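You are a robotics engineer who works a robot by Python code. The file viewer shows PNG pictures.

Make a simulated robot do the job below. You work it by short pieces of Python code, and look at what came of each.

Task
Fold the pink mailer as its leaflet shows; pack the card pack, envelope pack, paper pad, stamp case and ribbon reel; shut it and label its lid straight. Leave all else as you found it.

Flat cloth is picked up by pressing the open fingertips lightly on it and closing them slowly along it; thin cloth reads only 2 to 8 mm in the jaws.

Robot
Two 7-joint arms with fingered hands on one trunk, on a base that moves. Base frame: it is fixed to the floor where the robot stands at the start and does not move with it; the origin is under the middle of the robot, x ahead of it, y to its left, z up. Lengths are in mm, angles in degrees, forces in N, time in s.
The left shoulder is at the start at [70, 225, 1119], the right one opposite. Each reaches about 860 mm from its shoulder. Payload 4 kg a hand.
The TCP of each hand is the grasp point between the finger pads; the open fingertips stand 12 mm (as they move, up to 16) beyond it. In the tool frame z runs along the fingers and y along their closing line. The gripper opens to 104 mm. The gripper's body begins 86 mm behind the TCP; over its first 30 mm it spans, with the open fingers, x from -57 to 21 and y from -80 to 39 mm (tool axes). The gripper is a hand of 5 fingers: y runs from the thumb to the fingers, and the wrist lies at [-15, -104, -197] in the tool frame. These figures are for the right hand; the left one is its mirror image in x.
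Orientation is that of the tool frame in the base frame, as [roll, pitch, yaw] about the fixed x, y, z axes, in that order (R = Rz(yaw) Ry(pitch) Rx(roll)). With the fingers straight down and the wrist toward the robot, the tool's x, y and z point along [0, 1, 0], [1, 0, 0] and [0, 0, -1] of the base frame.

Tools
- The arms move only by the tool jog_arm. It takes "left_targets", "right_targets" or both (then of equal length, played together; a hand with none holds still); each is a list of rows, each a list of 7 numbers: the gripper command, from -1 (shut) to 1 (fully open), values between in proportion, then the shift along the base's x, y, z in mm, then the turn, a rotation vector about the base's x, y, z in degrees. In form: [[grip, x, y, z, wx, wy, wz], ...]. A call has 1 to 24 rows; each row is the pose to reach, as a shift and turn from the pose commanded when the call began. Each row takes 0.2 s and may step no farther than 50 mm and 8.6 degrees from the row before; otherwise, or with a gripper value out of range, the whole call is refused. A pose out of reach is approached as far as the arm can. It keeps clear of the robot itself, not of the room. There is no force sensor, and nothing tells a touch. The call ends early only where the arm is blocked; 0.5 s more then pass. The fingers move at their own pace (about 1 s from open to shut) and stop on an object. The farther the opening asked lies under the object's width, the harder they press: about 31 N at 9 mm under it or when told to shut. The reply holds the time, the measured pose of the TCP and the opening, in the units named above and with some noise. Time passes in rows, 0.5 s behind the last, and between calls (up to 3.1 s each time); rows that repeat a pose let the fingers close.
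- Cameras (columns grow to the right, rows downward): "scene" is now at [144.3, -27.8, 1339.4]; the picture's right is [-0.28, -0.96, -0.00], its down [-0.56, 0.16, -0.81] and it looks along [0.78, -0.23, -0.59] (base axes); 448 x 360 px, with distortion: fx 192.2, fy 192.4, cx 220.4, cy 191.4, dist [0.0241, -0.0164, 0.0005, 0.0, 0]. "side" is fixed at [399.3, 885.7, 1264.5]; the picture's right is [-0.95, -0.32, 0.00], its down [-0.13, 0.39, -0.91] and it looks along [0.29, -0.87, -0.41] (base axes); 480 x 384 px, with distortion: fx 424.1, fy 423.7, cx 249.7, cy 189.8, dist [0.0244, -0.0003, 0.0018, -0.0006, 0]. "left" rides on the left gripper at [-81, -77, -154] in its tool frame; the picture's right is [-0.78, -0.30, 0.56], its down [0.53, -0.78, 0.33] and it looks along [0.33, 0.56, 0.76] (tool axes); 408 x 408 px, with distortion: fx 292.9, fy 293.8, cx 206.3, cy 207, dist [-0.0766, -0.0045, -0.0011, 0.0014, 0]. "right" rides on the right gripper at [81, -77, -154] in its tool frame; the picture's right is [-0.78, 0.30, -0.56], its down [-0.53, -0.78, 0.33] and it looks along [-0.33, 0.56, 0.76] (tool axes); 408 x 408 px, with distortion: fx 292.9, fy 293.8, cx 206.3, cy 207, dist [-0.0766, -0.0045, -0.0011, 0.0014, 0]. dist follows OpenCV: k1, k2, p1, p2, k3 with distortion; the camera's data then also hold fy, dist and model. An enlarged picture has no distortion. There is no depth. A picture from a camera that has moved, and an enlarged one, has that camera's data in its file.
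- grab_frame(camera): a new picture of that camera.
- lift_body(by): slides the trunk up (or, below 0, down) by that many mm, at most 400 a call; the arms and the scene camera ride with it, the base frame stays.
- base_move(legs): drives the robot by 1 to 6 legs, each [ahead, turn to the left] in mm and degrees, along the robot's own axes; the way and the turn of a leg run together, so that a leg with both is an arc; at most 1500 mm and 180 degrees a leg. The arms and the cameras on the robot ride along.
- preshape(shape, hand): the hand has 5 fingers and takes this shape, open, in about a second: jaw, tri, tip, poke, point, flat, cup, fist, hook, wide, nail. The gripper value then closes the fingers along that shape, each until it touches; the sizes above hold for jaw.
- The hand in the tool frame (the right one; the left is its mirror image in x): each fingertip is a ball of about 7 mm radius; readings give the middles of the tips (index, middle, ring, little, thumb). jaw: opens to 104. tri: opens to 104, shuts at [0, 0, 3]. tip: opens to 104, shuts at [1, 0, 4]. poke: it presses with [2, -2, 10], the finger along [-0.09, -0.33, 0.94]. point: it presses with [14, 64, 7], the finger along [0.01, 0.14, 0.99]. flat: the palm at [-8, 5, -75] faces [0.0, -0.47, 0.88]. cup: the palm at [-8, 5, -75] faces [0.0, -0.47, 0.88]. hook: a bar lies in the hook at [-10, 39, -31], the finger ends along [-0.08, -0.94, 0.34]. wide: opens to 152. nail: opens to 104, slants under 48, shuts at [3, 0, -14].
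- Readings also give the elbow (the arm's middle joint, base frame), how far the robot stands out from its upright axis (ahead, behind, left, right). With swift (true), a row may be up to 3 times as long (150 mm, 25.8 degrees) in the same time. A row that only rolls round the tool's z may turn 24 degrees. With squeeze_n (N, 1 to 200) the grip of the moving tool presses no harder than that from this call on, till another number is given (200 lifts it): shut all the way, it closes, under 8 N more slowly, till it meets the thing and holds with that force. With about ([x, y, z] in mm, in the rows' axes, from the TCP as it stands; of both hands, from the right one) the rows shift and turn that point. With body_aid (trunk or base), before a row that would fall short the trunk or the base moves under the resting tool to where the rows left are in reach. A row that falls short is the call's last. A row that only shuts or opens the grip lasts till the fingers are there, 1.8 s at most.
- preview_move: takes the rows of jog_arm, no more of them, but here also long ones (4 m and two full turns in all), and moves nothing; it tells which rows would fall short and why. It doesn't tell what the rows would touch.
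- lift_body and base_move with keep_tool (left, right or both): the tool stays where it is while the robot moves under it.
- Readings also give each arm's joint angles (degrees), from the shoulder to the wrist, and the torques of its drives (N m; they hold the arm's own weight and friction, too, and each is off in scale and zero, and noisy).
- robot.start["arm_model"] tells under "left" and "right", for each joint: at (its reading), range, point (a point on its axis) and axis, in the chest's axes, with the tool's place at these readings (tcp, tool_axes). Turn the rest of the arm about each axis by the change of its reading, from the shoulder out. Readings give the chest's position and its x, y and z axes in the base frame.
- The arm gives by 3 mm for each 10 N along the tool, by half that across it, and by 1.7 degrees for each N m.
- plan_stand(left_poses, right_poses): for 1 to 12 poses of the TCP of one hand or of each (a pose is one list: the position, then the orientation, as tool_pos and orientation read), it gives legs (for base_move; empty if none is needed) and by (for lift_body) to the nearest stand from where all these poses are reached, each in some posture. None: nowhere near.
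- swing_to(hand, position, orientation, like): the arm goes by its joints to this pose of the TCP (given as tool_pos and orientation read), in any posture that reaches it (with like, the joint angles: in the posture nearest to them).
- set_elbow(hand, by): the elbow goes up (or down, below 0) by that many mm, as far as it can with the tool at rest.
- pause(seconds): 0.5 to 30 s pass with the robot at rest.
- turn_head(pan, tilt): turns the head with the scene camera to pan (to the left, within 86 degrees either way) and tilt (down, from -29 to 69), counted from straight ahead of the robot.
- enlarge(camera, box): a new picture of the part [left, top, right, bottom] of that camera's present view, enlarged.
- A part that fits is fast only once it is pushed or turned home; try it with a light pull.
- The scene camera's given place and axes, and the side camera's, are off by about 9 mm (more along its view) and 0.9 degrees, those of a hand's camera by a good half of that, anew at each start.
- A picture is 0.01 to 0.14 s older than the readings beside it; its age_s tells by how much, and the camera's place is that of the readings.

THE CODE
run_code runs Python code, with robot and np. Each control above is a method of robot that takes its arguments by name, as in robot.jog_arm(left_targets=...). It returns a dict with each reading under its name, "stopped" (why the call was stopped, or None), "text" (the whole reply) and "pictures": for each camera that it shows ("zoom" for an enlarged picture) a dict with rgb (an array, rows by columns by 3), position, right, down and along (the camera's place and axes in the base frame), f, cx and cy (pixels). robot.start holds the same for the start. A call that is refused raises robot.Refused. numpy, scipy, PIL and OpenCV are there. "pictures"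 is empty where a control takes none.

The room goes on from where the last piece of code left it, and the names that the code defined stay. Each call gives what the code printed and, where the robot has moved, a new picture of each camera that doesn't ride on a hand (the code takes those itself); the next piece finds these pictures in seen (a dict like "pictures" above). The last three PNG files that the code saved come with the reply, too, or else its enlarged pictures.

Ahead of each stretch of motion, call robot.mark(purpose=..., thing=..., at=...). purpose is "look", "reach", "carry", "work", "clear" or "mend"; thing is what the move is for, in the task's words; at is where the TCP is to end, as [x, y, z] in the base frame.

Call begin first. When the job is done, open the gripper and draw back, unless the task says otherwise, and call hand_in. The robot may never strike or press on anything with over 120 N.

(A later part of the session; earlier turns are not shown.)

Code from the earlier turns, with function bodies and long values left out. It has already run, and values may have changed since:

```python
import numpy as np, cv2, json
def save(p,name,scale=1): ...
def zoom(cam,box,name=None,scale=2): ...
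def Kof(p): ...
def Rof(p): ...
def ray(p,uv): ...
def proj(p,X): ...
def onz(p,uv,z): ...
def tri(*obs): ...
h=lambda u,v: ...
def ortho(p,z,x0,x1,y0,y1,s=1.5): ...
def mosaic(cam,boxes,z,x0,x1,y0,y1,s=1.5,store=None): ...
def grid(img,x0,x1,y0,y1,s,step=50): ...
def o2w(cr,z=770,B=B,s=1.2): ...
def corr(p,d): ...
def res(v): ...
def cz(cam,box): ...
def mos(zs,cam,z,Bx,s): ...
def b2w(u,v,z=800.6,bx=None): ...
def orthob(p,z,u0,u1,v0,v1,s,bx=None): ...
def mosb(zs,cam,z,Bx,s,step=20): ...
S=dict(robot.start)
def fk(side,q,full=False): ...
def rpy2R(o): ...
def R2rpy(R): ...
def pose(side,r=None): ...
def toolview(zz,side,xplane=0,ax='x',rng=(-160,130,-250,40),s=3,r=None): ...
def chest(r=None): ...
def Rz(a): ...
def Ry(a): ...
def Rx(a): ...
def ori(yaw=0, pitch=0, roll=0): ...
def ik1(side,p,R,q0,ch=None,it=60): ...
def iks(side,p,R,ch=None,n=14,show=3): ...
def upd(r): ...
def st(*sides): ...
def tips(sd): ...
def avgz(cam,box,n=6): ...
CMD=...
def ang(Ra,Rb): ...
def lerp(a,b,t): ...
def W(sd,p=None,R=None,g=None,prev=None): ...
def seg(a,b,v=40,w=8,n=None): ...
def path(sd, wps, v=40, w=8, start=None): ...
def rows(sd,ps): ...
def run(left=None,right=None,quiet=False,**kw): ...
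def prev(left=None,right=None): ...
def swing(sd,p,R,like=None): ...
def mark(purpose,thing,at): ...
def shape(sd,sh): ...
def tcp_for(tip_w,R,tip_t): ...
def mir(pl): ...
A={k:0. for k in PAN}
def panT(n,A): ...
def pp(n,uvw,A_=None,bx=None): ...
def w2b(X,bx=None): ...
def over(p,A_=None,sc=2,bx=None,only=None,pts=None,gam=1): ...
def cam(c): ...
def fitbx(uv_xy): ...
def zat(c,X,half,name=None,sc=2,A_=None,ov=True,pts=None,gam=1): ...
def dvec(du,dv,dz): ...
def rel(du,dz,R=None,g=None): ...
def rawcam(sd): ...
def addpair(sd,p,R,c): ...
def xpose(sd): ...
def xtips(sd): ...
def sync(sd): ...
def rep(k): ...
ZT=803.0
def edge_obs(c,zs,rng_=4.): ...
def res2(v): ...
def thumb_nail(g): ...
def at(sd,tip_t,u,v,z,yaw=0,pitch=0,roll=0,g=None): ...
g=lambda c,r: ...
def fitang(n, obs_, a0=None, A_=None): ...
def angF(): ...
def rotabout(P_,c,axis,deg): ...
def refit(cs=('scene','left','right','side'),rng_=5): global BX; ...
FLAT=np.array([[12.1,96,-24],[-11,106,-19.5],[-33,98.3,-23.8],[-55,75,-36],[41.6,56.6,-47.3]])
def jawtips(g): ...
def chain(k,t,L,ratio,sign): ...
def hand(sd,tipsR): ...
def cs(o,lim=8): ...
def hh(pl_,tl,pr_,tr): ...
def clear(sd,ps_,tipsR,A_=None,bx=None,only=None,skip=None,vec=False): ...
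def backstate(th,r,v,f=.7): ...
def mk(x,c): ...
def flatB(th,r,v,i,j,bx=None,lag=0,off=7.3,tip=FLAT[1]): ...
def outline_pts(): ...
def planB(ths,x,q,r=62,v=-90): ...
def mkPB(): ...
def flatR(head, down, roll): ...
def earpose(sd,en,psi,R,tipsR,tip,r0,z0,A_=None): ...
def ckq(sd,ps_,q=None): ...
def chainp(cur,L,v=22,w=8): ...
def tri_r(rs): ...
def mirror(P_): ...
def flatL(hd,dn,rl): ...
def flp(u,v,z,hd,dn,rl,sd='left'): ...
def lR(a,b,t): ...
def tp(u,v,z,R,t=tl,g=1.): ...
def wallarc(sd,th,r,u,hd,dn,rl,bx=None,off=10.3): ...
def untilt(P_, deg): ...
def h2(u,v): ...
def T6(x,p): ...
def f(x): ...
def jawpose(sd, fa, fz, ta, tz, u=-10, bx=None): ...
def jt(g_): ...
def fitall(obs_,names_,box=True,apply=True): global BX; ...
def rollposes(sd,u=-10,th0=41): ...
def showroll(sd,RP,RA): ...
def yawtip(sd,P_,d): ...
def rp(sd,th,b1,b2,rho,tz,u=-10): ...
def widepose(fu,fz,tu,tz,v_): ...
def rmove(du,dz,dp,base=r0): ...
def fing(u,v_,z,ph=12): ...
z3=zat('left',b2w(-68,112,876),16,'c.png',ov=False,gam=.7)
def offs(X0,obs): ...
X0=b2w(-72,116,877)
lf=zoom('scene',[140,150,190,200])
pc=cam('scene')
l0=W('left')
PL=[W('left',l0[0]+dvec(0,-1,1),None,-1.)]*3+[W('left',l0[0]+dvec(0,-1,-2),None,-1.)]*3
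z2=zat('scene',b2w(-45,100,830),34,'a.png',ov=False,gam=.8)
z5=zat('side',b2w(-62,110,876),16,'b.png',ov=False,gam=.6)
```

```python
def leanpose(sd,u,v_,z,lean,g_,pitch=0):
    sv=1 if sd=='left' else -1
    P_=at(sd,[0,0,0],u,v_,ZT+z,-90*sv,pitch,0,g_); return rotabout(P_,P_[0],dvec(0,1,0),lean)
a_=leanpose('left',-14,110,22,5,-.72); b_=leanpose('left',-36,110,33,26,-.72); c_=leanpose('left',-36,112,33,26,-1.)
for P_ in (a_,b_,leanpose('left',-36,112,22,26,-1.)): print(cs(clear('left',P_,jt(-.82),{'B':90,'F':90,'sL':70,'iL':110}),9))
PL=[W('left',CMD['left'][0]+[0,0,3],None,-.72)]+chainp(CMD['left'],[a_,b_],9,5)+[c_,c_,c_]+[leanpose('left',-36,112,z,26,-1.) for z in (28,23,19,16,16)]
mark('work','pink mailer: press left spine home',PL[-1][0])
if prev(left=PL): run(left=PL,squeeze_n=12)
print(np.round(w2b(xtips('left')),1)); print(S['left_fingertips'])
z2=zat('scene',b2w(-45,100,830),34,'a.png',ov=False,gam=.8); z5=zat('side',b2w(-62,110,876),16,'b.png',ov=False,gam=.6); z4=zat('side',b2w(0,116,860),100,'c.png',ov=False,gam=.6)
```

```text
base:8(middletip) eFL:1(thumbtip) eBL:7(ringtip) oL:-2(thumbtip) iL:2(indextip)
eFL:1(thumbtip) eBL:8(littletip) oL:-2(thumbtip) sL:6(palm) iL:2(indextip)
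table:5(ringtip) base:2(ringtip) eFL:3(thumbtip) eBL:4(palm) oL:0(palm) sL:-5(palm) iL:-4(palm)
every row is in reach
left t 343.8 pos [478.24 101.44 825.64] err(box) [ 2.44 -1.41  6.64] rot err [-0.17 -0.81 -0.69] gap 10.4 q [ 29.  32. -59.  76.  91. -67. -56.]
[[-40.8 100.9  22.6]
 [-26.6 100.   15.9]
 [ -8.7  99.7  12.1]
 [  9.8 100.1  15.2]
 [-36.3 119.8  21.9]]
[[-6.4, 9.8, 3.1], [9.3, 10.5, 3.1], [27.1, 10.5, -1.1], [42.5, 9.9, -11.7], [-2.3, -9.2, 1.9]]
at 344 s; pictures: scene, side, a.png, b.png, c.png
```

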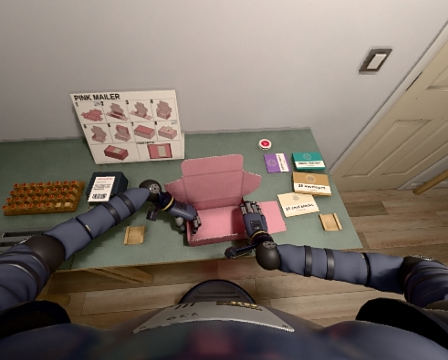

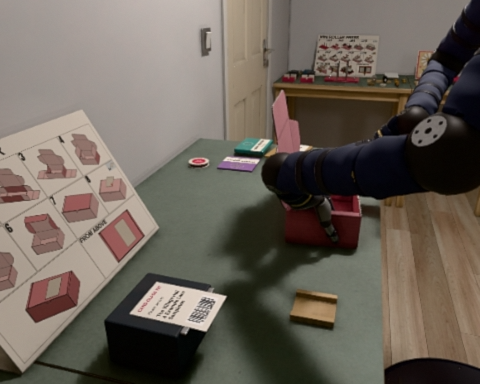

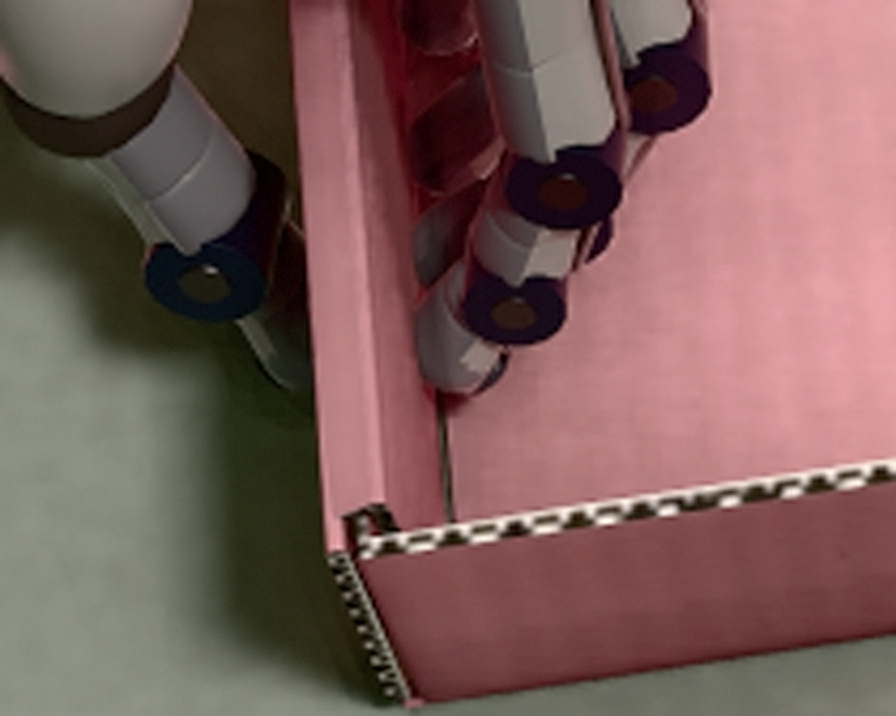

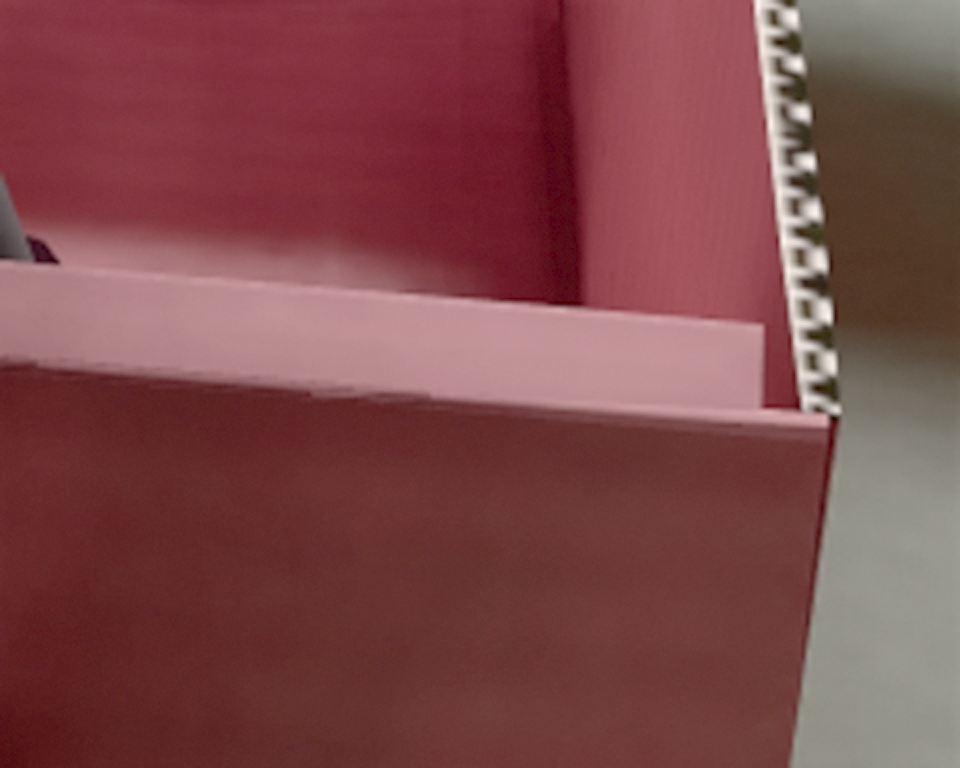

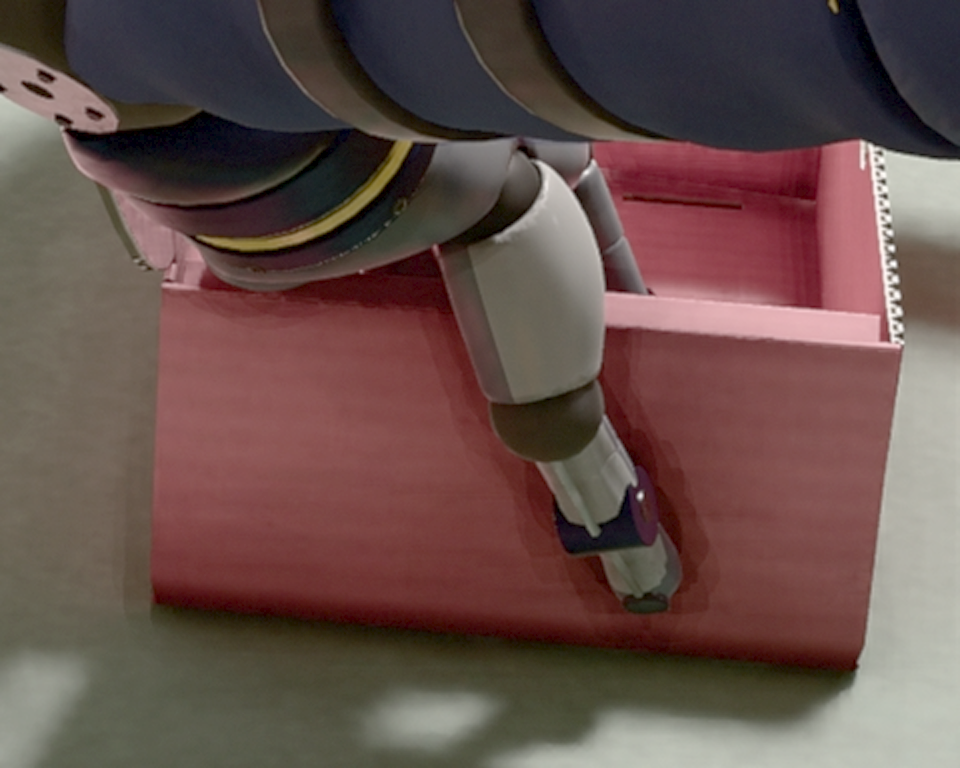

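```python
l0=W('left')
p1=W('left',l0[0]+dvec(0,0,-4),None,-1.); p2=W('left',l0[0]+dvec(0,0,-8),None,-1.)
run(left=[p1,p2,p2],squeeze_n=12)
print(np.round(w2b(xtips('left')),1))
z2=zat('scene',b2w(-45,100,830),34,'a.png',ov=False,gam=.8); z5=zat('side',b2w(-62,110,876),16,'b.png',ov=False,gam=.6); z3=zat('left',b2w(-84,112,876),22,'c.png',ov=False,gam=.7)
```

```text
left t 344.7 pos [479.34 100.19 822.09] err(box) [ 3.4  -2.77 11.09] rot err [-0.17 -2.   -0.84] gap 10.8 q [ 29.  32. -59.  75.  90. -66. -57.]
[[-39.8  99.5  18.9]
 [-25.   98.4  13.6]
 [ -7.8  99.8   8.2]
 [ 10.8  98.6  12.5]
 [-36.1 119.7  17.9]]
at 345 s; pictures: scene, side, a.png, b.png, c.png
```

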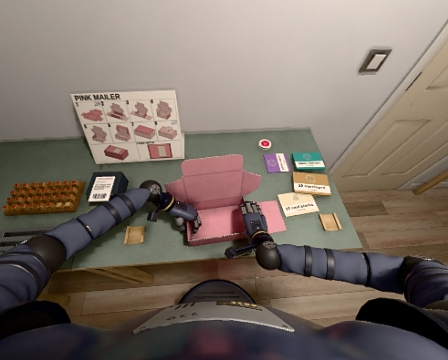

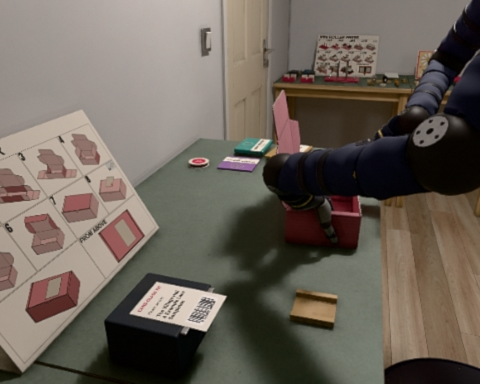

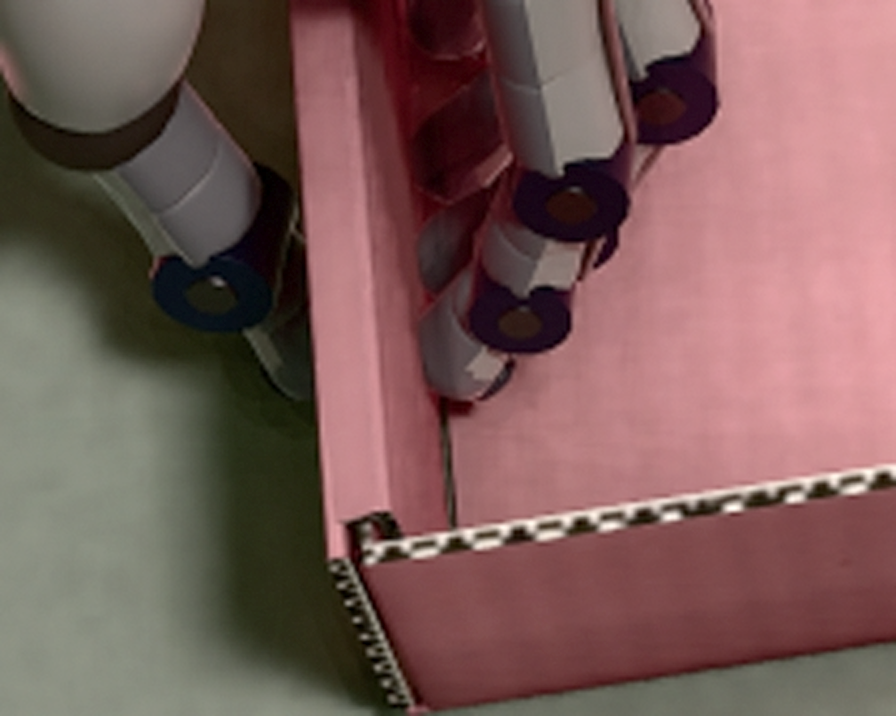

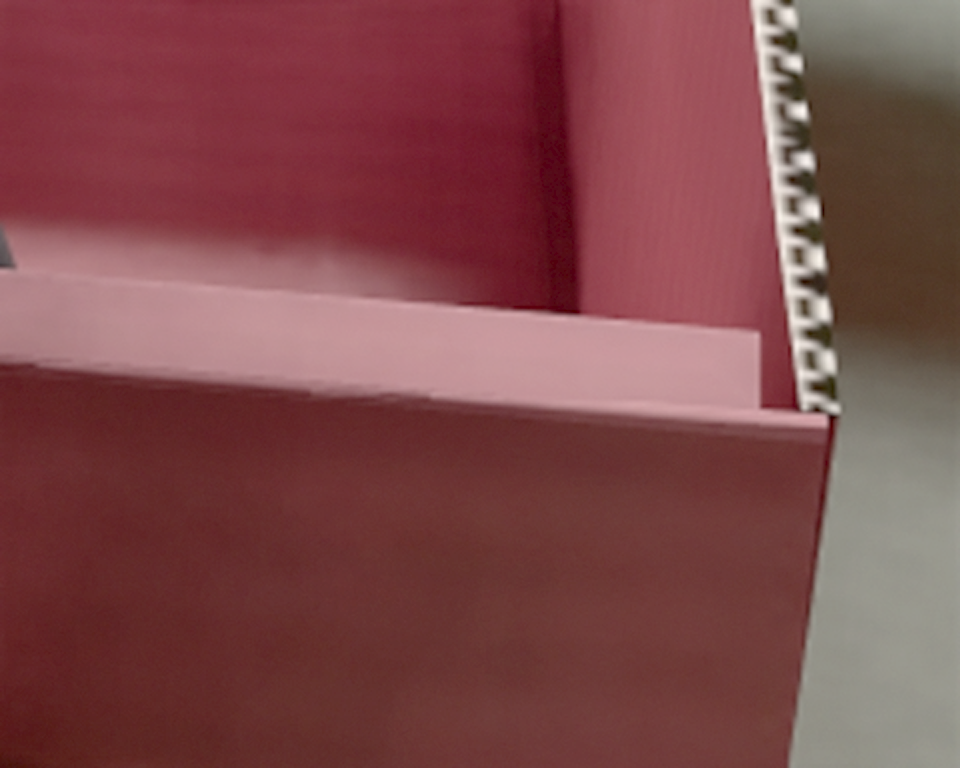

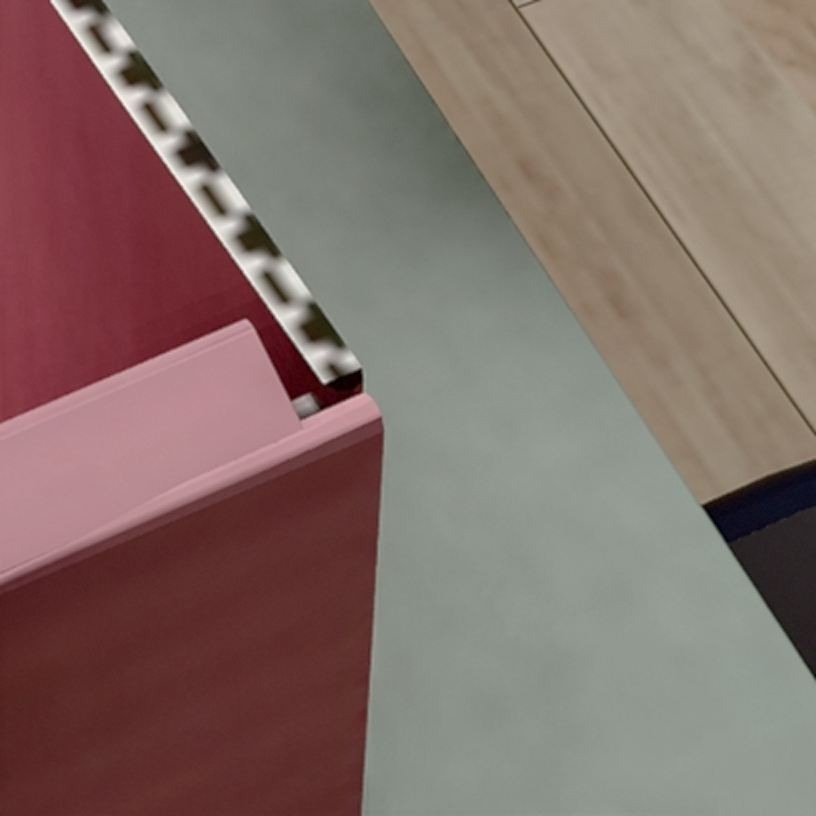

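```python
l0=W('left'); pa,Ra=xpose('left'); cpt=l0[0]+l0[1]@np.array([48,4,-75.])
P1=rotabout(l0,cpt,dvec(0,1,0),3); P1[0]=P1[0]+dvec(1,1,-4)
P2=rotabout(l0,cpt,dvec(0,1,0),6); P2[0]=P2[0]+dvec(2,2,-9)
run(left=[P1,P2,P2,P2])
print(np.round(w2b(xtips('left')),1)); pb,Rb=xpose('left'); print('palm point err',np.round(pb+Rb@np.array([48,4,-75.])-(P2[0]+P2[1]@np.array([48,4,-75.])),1), np.round(w2b(pb+Rb@np.array([48,4,-75.])),1), np.round(w2b(pa+Ra@np.array([48,4,-75.])),1))
z2=zat('scene',b2w(-45,100,830),34,'a.png',ov=False,gam=.8); z5=zat('side',b2w(-62,110,876),16,'b.png',ov=False,gam=.6); z4=zat('side',b2w(0,116,860),100,'c.png',ov=False,gam=.6)
```

```text
left t 345.8 pos [479.38  99.76 822.6 ] err(box) [ 5.83 -5.2  12.4 ] rot err [-0.18 -5.42 -0.98] gap 9.5 q [ 30.  30. -59.  72.  92. -68. -58.]
[[-39.9  99.1  19.8]
 [-25.3  97.9  13.9]
 [ -8.2  99.7   7.8]
 [ 10.4  98.   11.1]
 [-36.1 119.4  17.1]]
palm point err [ 2.4 -5.8 19.8] [ 43.8 104.   65.2] [ 41.7 104.4  68.1]
at 346 s; pictures: scene, side, a.png, b.png, c.png
```

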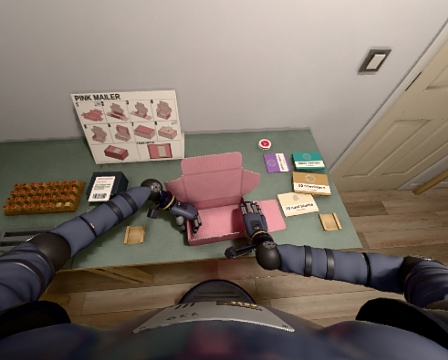

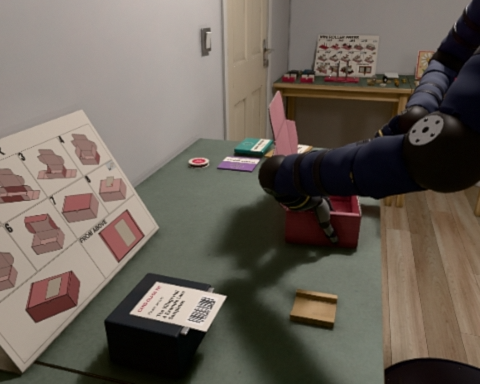

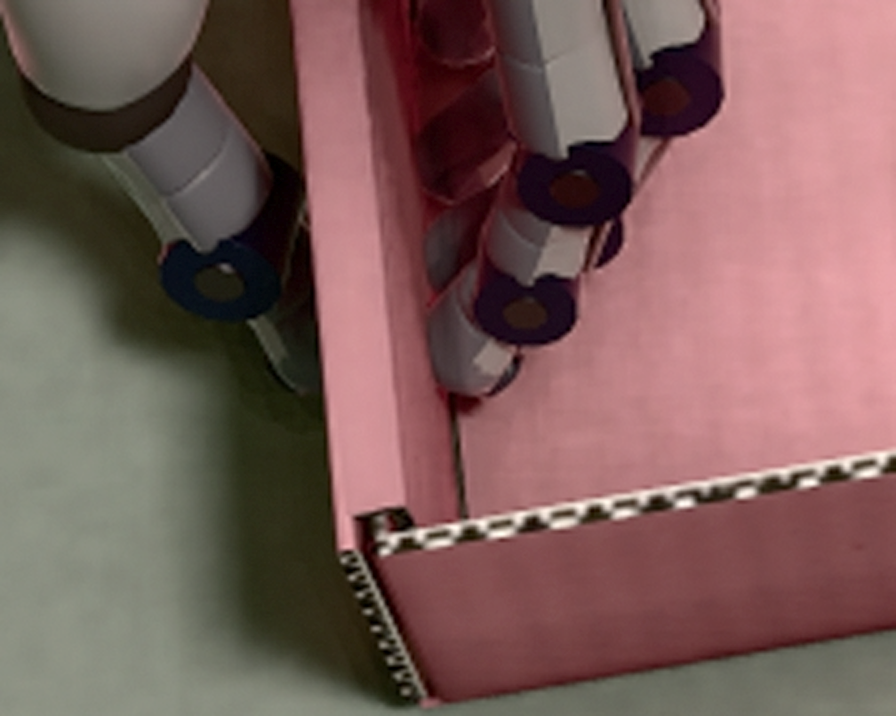

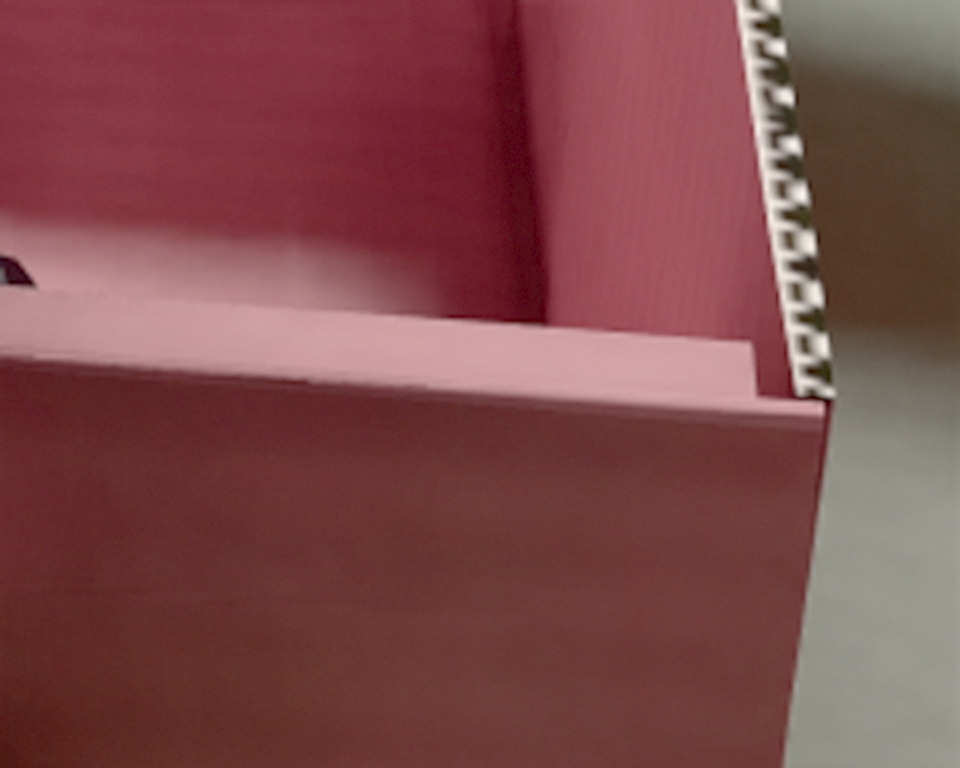

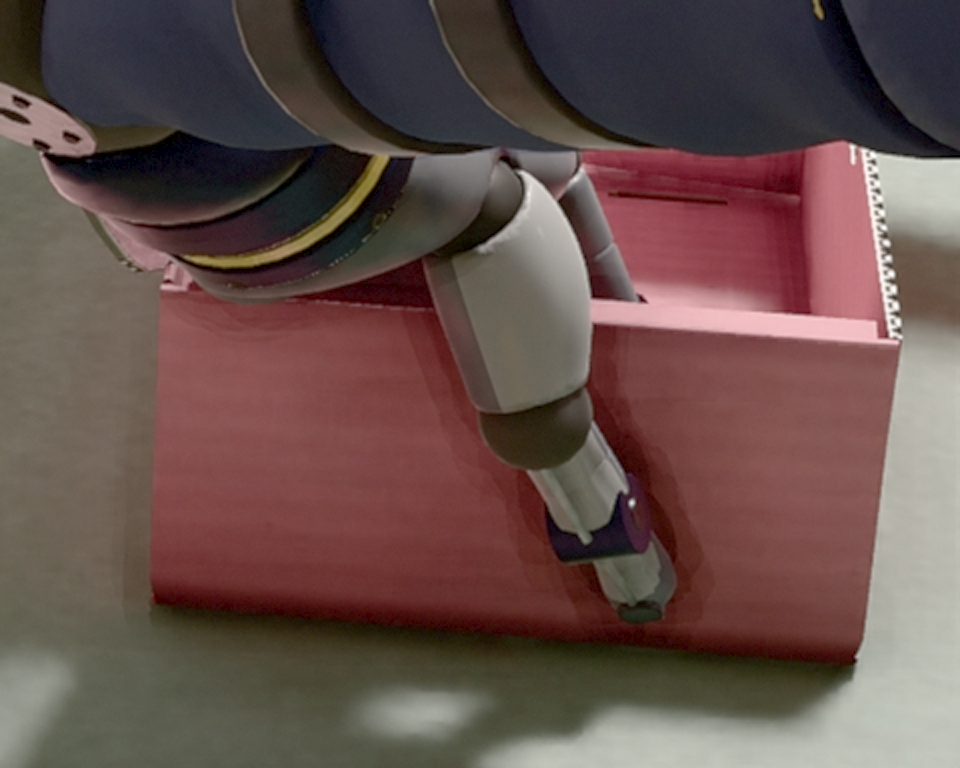

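```python
pa,Ra=xpose('left'); l0=W('left')
u1=[pa+dvec(-2,1.5,0),Ra,-1.]; u2=[pa+dvec(-2,1.5,7),Ra,-.5]
run(left=[l0,l0,lerp(l0,u1,.5),u1,[u2[0],Ra,-.8],u2,u2])
print(np.round(w2b(xtips('left')),1))
z2=zat('scene',b2w(-45,100,830),34,'a.png',ov=False,gam=.8); z5=zat('side',b2w(-62,110,876),16,'b.png',ov=False,gam=.6)
```

```text
left t 348.0 pos [478.96 101.52 827.14] err(box) [ 1.77  0.3  -2.47] rot err [ 0.15  0.43 -0.38] gap 27.1 q [ 30.  31. -59.  74.  92. -69. -57.]
[[-40.2  91.2  23.7]
 [-25.7  90.2  16.2]
 [ -9.5  89.9  12. ]
 [  9.3  85.9  16. ]
 [-33.2 132.1  21.7]]
at 348 s; pictures: scene, side, a.png, b.png
```

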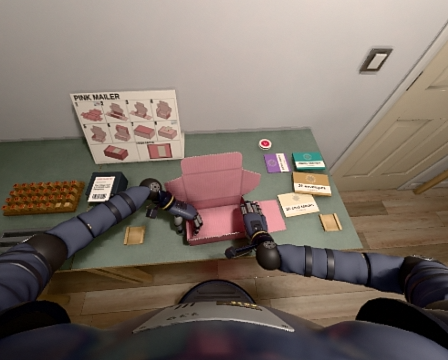

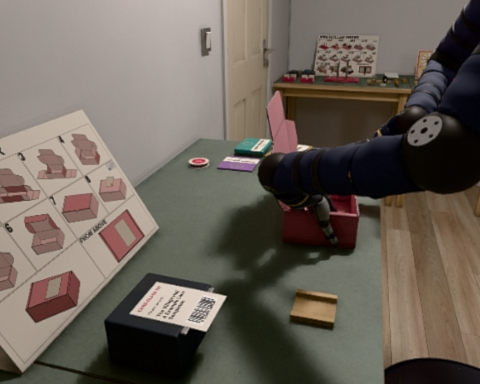

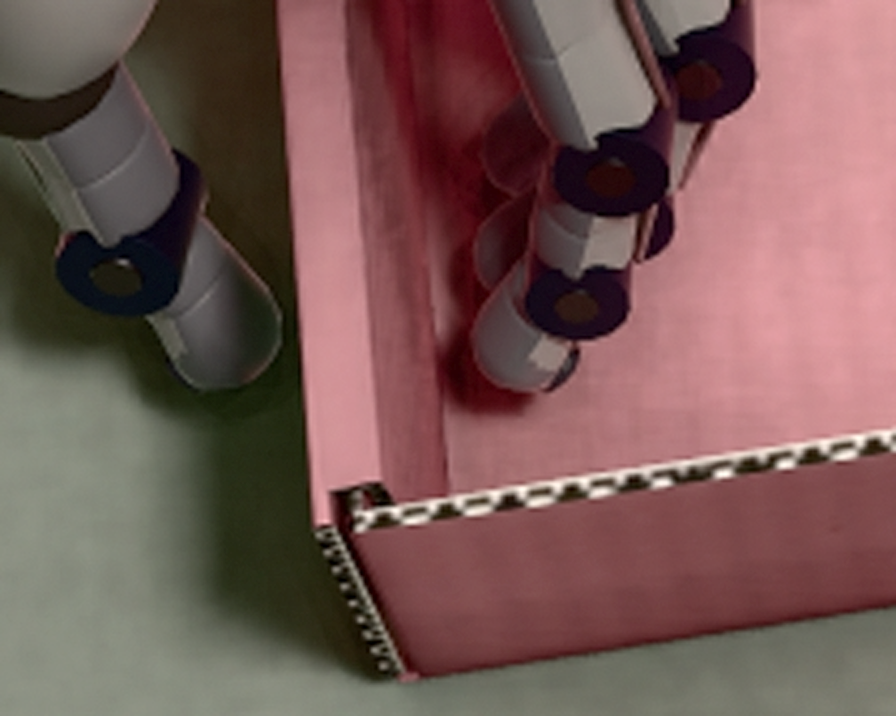

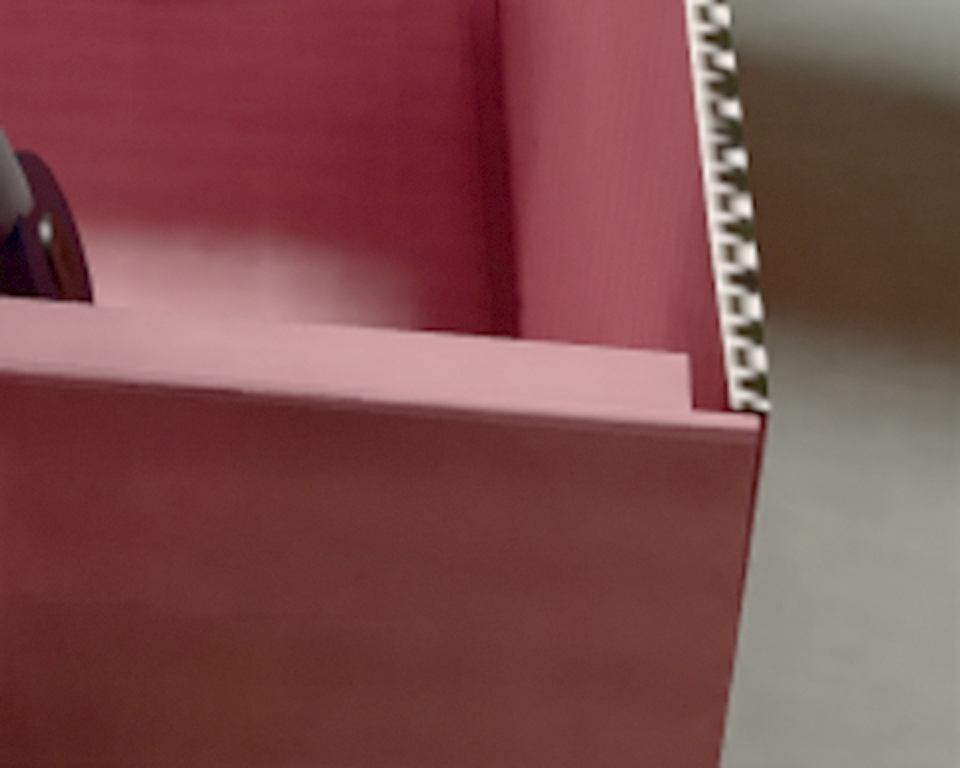

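```python
A.update({'oL':90,'sL':90,'iL':90,'eFL':90,'eBL':90,'F':89,'B':90})
BX={'c':np.array([518.,-4.]),'yaw':9.5}
z4=zat('side',b2w(0,116,840),100,'a.png',ov=True,gam=.6); save(over(cam('right'),gam=.7),'b.png'); zs=zat('scene',b2w(0,-60,830),200,'c.png',ov=True,gam=.8)
```

```text
at 348 s; pictures: a.png, b.png, c.png
```

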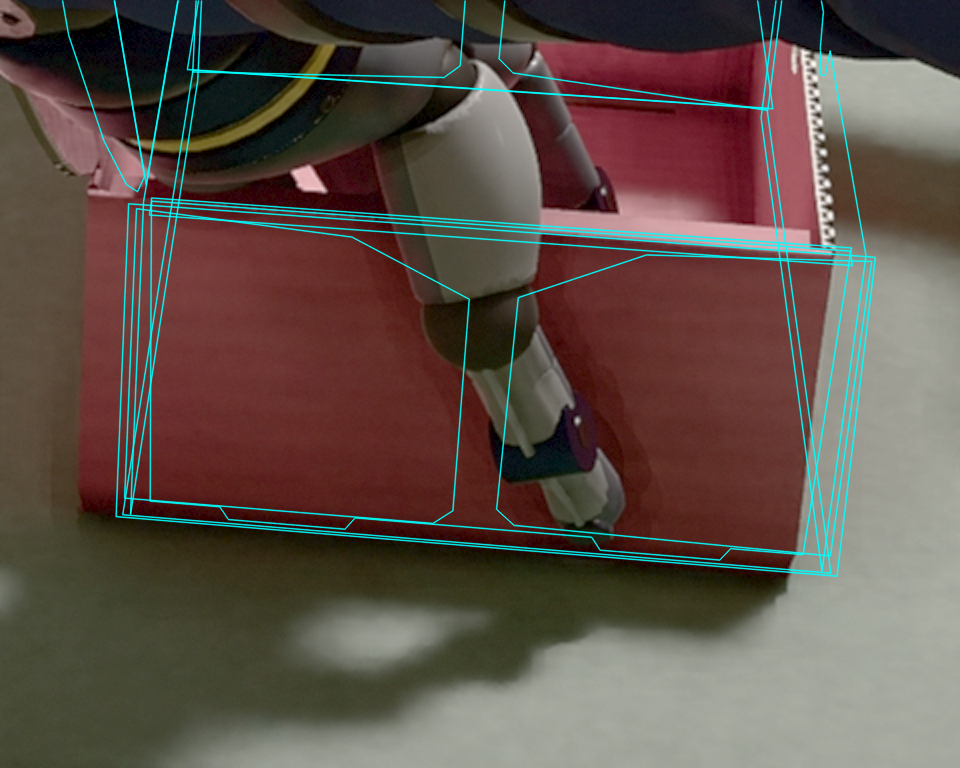

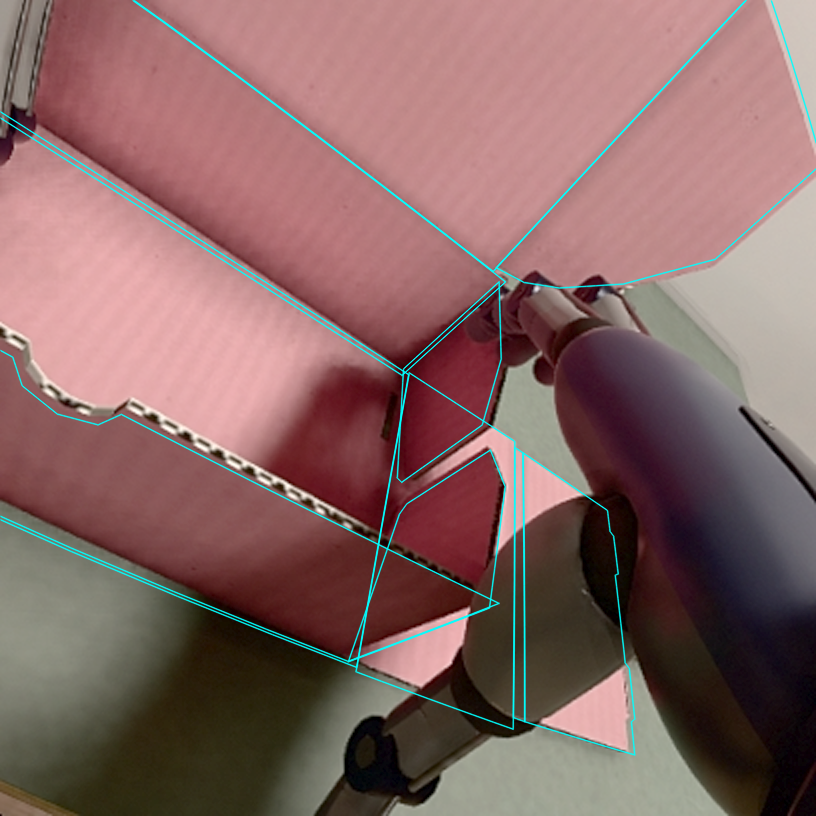

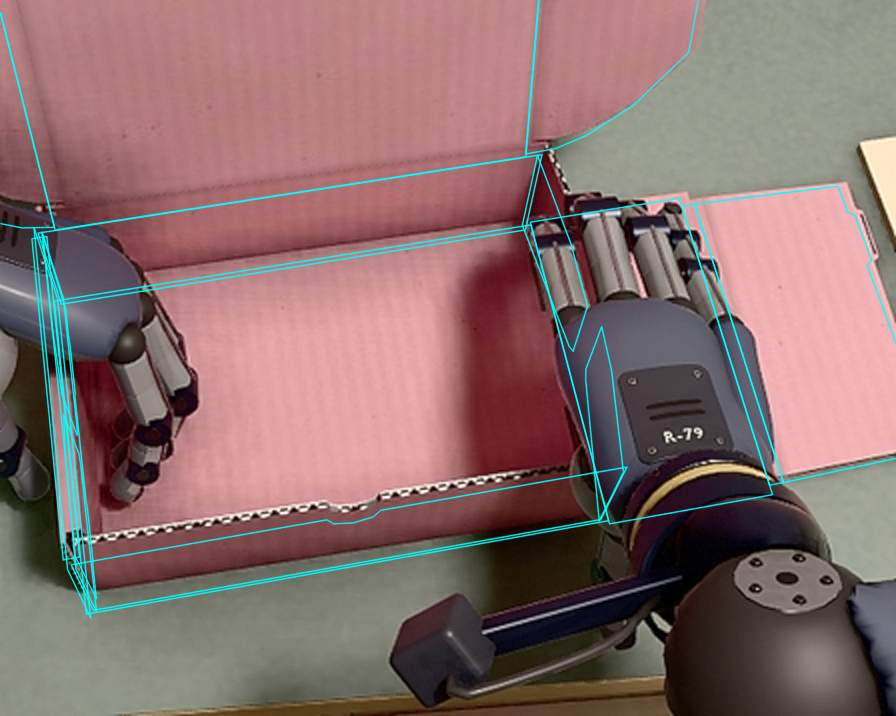

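```python
pr=cam('right')
ob=[(z4,h2(89,197),'oL',(76,191.5,-3)),(z4,h2(80,513),'oL',(76,116,-3)),(z4,h2(832,252),'oL',(-76,191.5,-3)),(z4,h2(787,579),'oL',(-76,116,-3)),
(zs,h2(845,183),'iR',(69,-271)),(zs,h2(688,193),'oR',(76,-191.5)),(zs,h2(97,591),'oL',(-76,116,-3)),(zs,h2(329,506),'F',(-149.5,11,-1.5)),(zs,h2(377,494),'F',(-149.5,-11,-1.5)),
(pr,h2(629,752),'iR',(-69,-271)),(pr,h2(392,393),'base',(55,-109.5)),(pr,h2(386,440),'base',(24,-109.5)),(pr,h2(130,402),'F',(-149.5,-11,-1.5))]
fitall(ob,['F'])
BXn={'c':np.array([512.,12.]),'yaw':2.0}   # where the box is to be set down
# left hand to the front wall
l0=W('left'); l1=leanpose('left',-24,111,50,14,-.1); l2=leanpose('left',-16,108,102,2,0.)
pin=at('left',[0,0,3],-74.5,6,ZT+47,-4.5,0,0,0.); abv=W('left',pin[0]+[0,0,52],pin[1],0.)
PL=chainp(l0,[l1,l2],20)+chainp(l2,[abv],25)+seg(abv,pin,18)
for P_ in PL[::2]: print('L',np.round(w2b(P_[0])),cs(clear('left',P_,jt(P_[2])),9))
# right hand away and to the flat pose
BXs=BX; BX=BXn
preR=flp(-108,-208,815,38,12,0,'right'); BX=BXs
r0=W('right'); r1=W('right',r0[0]+dvec(0,-4,24),None,1.)
shpR=W('right',preR[0]+dvec(-8,-8,82),preR[1],1.)
PR=[r0]*3+chainp(r0,[r1],12)+chainp(r1,[W('right',r1[0]+dvec(-70,-110,-5),lR(r1[1],shpR[1],.6)),shpR],28)
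WID=np.array([[6.5,82.1,-14],[-11.2,80.8,-11.7],[-26.8,80.2,-14],[-45.4,74.9,-33.7],[1.7,-83.8,-13.3]])
for P_ in PR[3:]: print('R',np.round(w2b(P_[0])),cs(clear('right',P_,WID),14))
print('flat',cs(clear('right',shpR,FLAT),30), np.round(shpR[0]),np.round(preR[0]))
prev(left=PL,right=PR+seg(shpR,preR))
```

```text
BX [524.7  -5.2   8.3] {'F': np.float64(89.3)} res [0.7 1.2 1.4 1.4 0.4 1.4 6.7 1.4 1.7 2.8 3.8 1.7 1.3]
L [-28. 111.  38.] 
L [-21. 110.  67.] 
L [-16. 108. 102.] 
L [-27.  89. 102.] 
L [-37.  71. 102.] 
L [-48.  52. 102.] 
L [-59.  34. 102.] 
L [-69.  15. 102.] 
L [-74.   6.  85.] 
L [-74.   6.  50.] 
R [ -49. -106.   50.] eBR:3(middletip)
R [ -49. -107.   58.] eBR:11(middletip)
R [ -49. -108.   66.] 
R [ -63. -130.   65.] 
R [ -77. -152.   64.] 
R [ -91. -174.   63.] 
R [-105. -196.   62.] 
R [-119. -218.   61.] 
R [-146. -219.   52.] 
R [-173. -219.   44.] 
R [-199. -219.   35.] 
R [-226. -219.   27.] 
flat  [ 333. -255.  830.] [ 340. -245.  748.]
every row is in reach
at 348 s; pictures: scene, side
```

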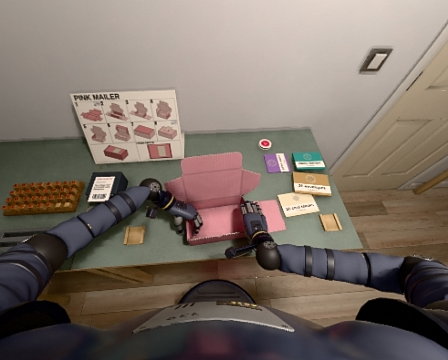

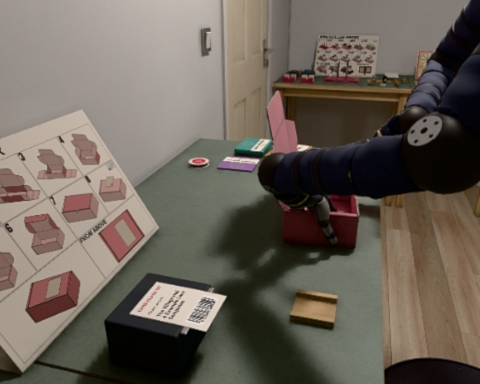

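```python
n=max(len(PL),len(PR)); print([hh(PL[min(i,len(PL)-1)],jt(0),PR[min(i,len(PR)-1)],WID) for i in range(0,n,2)])
mark('reach','pink mailer: front wall (hold) and right side wall',pin[0])
run(left=PL,right=PR,squeeze_n=30)
shape('right','flat')
z4=zat('side',b2w(0,0,840),150,'a.png',ov=True,gam=.6); save(over(cam('left'),gam=.7),'b.png'); save(over(cam('scene')),'c.png')
```

```text
['146(index-camera)', '132(index-camera)', '125(index-camera)', '149(index-index)', '172(index-index)', '197(index-indextip)', '198(index-indextip)', '177(camera-index)', '150(camera-index)', '127(camera-index)']
left t 352.9 pos [452.49 -10.92 853.24] err(box) [ 2.25 -1.26  0.24] rot err [-0.23  0.02 -0.39] gap 51.8 q [ -5.   7. -53. 106. -31. -77.  59.]
right t 352.9 pos [ 333.42 -254.56  830.65] err(box) [ 0.59 -0.1   0.65] rot err [-0.16 -0.18 -0.08] gap 151.9 q [   6.   70.  -93.  102. -110.  -46.  148.]
at 354 s; pictures: scene, side, a.png, b.png, c.png
```

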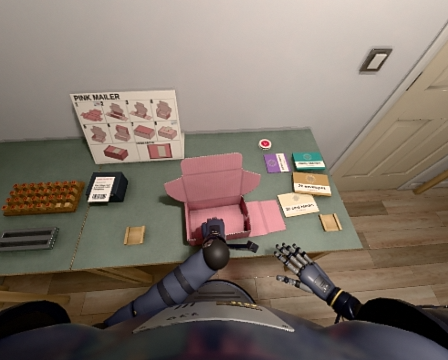

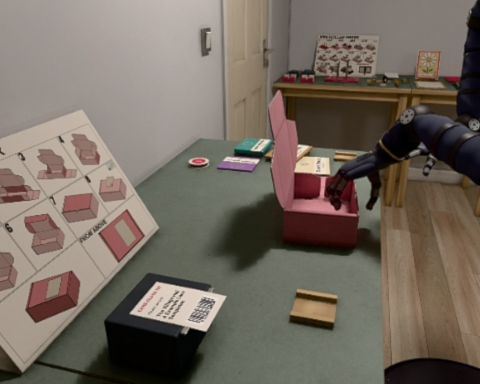

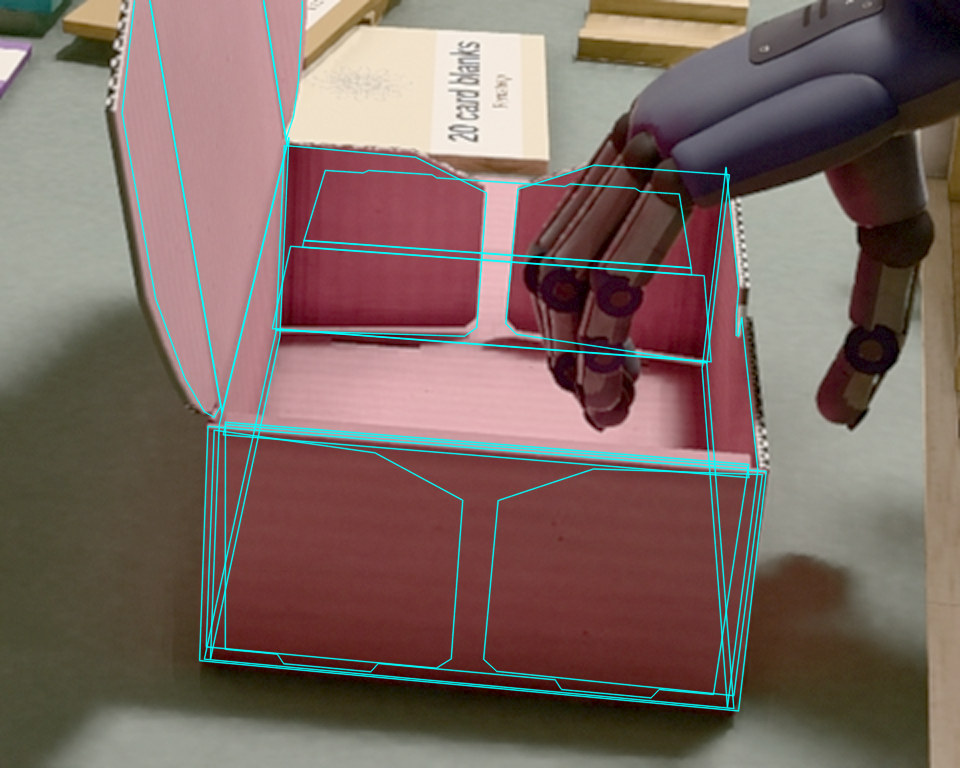

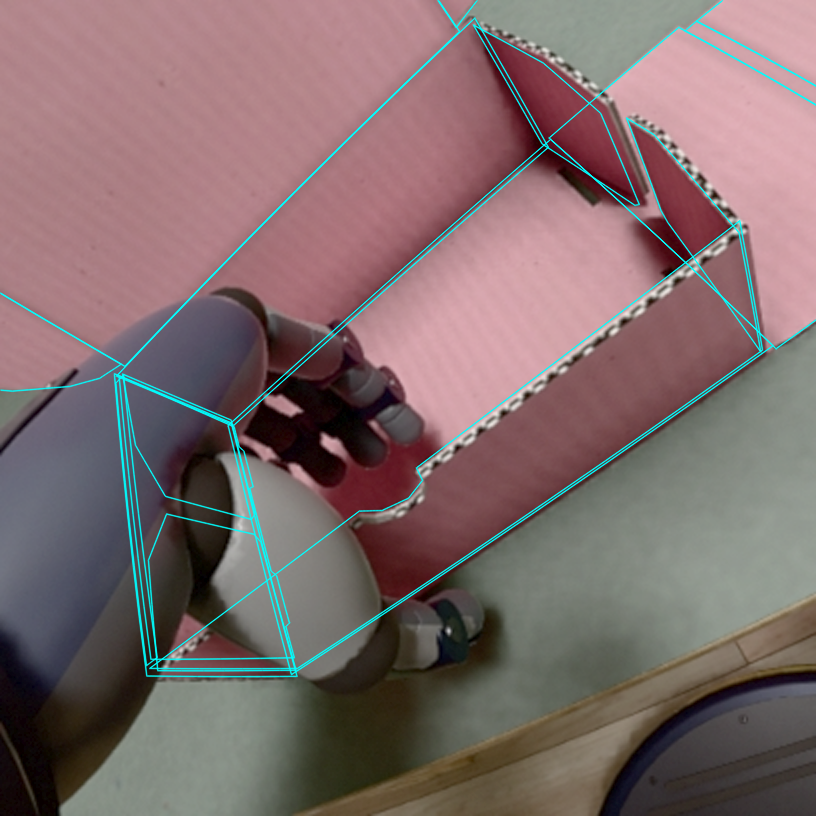

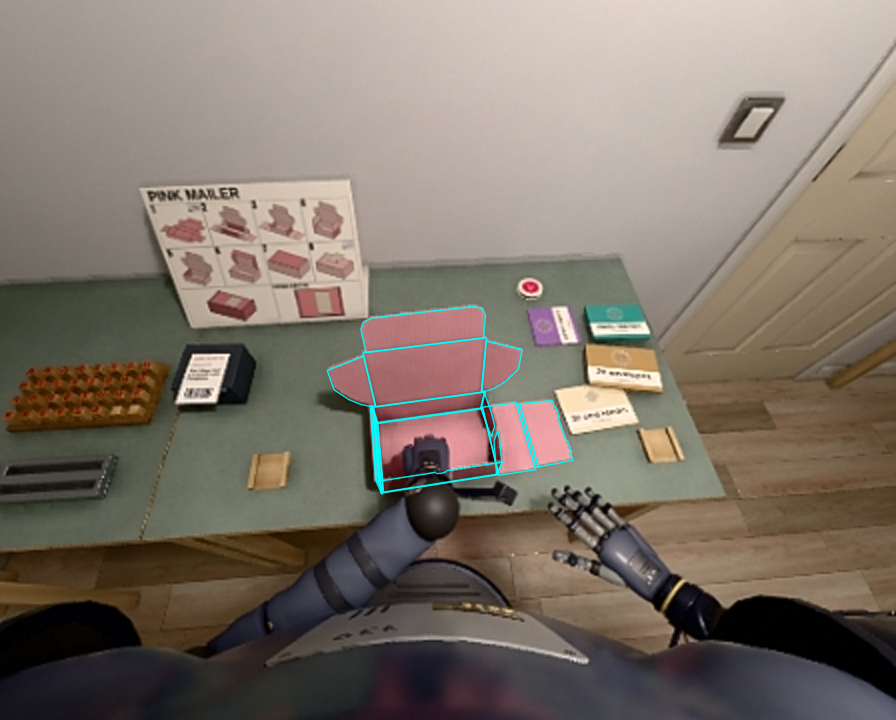

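```python
def bxmove(P_,a,b):
    Rr=Rz(b['yaw']-a['yaw']); return [np.r_[b['c'],0]+Rr@(P_[0]-np.r_[a['c'],0]),Rr@P_[1],P_[2]]
pin=W('left',CMD['left'][0]+dvec(-2,0,0),None,-1.)
cB=b2w(74.5,0,800); ax=dvec(0,1,0)
def bxl(t): return {'c':BX['c']+(BXn['c']-BX['c'])*t,'yaw':BX['yaw']+(BXn['yaw']-BX['yaw'])*t}
lift=[bxmove(rotabout(pin,cB,ax,d),BX,bxl(t)) for d,t in ((3,0),(6,.2),(9,.45),(11,.75),(12.5,1))]
PL=[W('left',pin[0],None,g_) for g_ in (-.6,-1,-1,-1)]+lift
pinN=bxmove(pin,BX,BXn); BXold=BX; BX=BXn
PR=seg(CMD['right'],preR,n=6)
mark('work','pink mailer: tilt for right side wall',lift[-1][0])
if prev(left=PL,right=PR): run(left=PL,right=PR)
save(over(cam('side')),'a.png'); save(over(cam('right'),gam=.7),'b.png'); zs=zat('scene',b2w(0,-100,830),220,'c.png',ov=True,gam=.8)
```

```text
every row is in reach
left t 356.1 pos [451.31  15.65 884.1 ] err(box) [ 0.92 -0.24 -0.32] rot err [-0.23 -0.01 -0.15] gap 0.3 q [  1.  11. -48. 114.  -9. -88.  47.]
right t 356.1 pos [ 342.1  -244.43  749.78] err(box) [2.55 0.96 1.77] rot err [-0.09 -0.17 -0.06] gap 0.1 q [   8.   56.  -96.   82. -113.  -50.  155.]
at 356 s; pictures: scene, side, a.png, b.png, c.png
```

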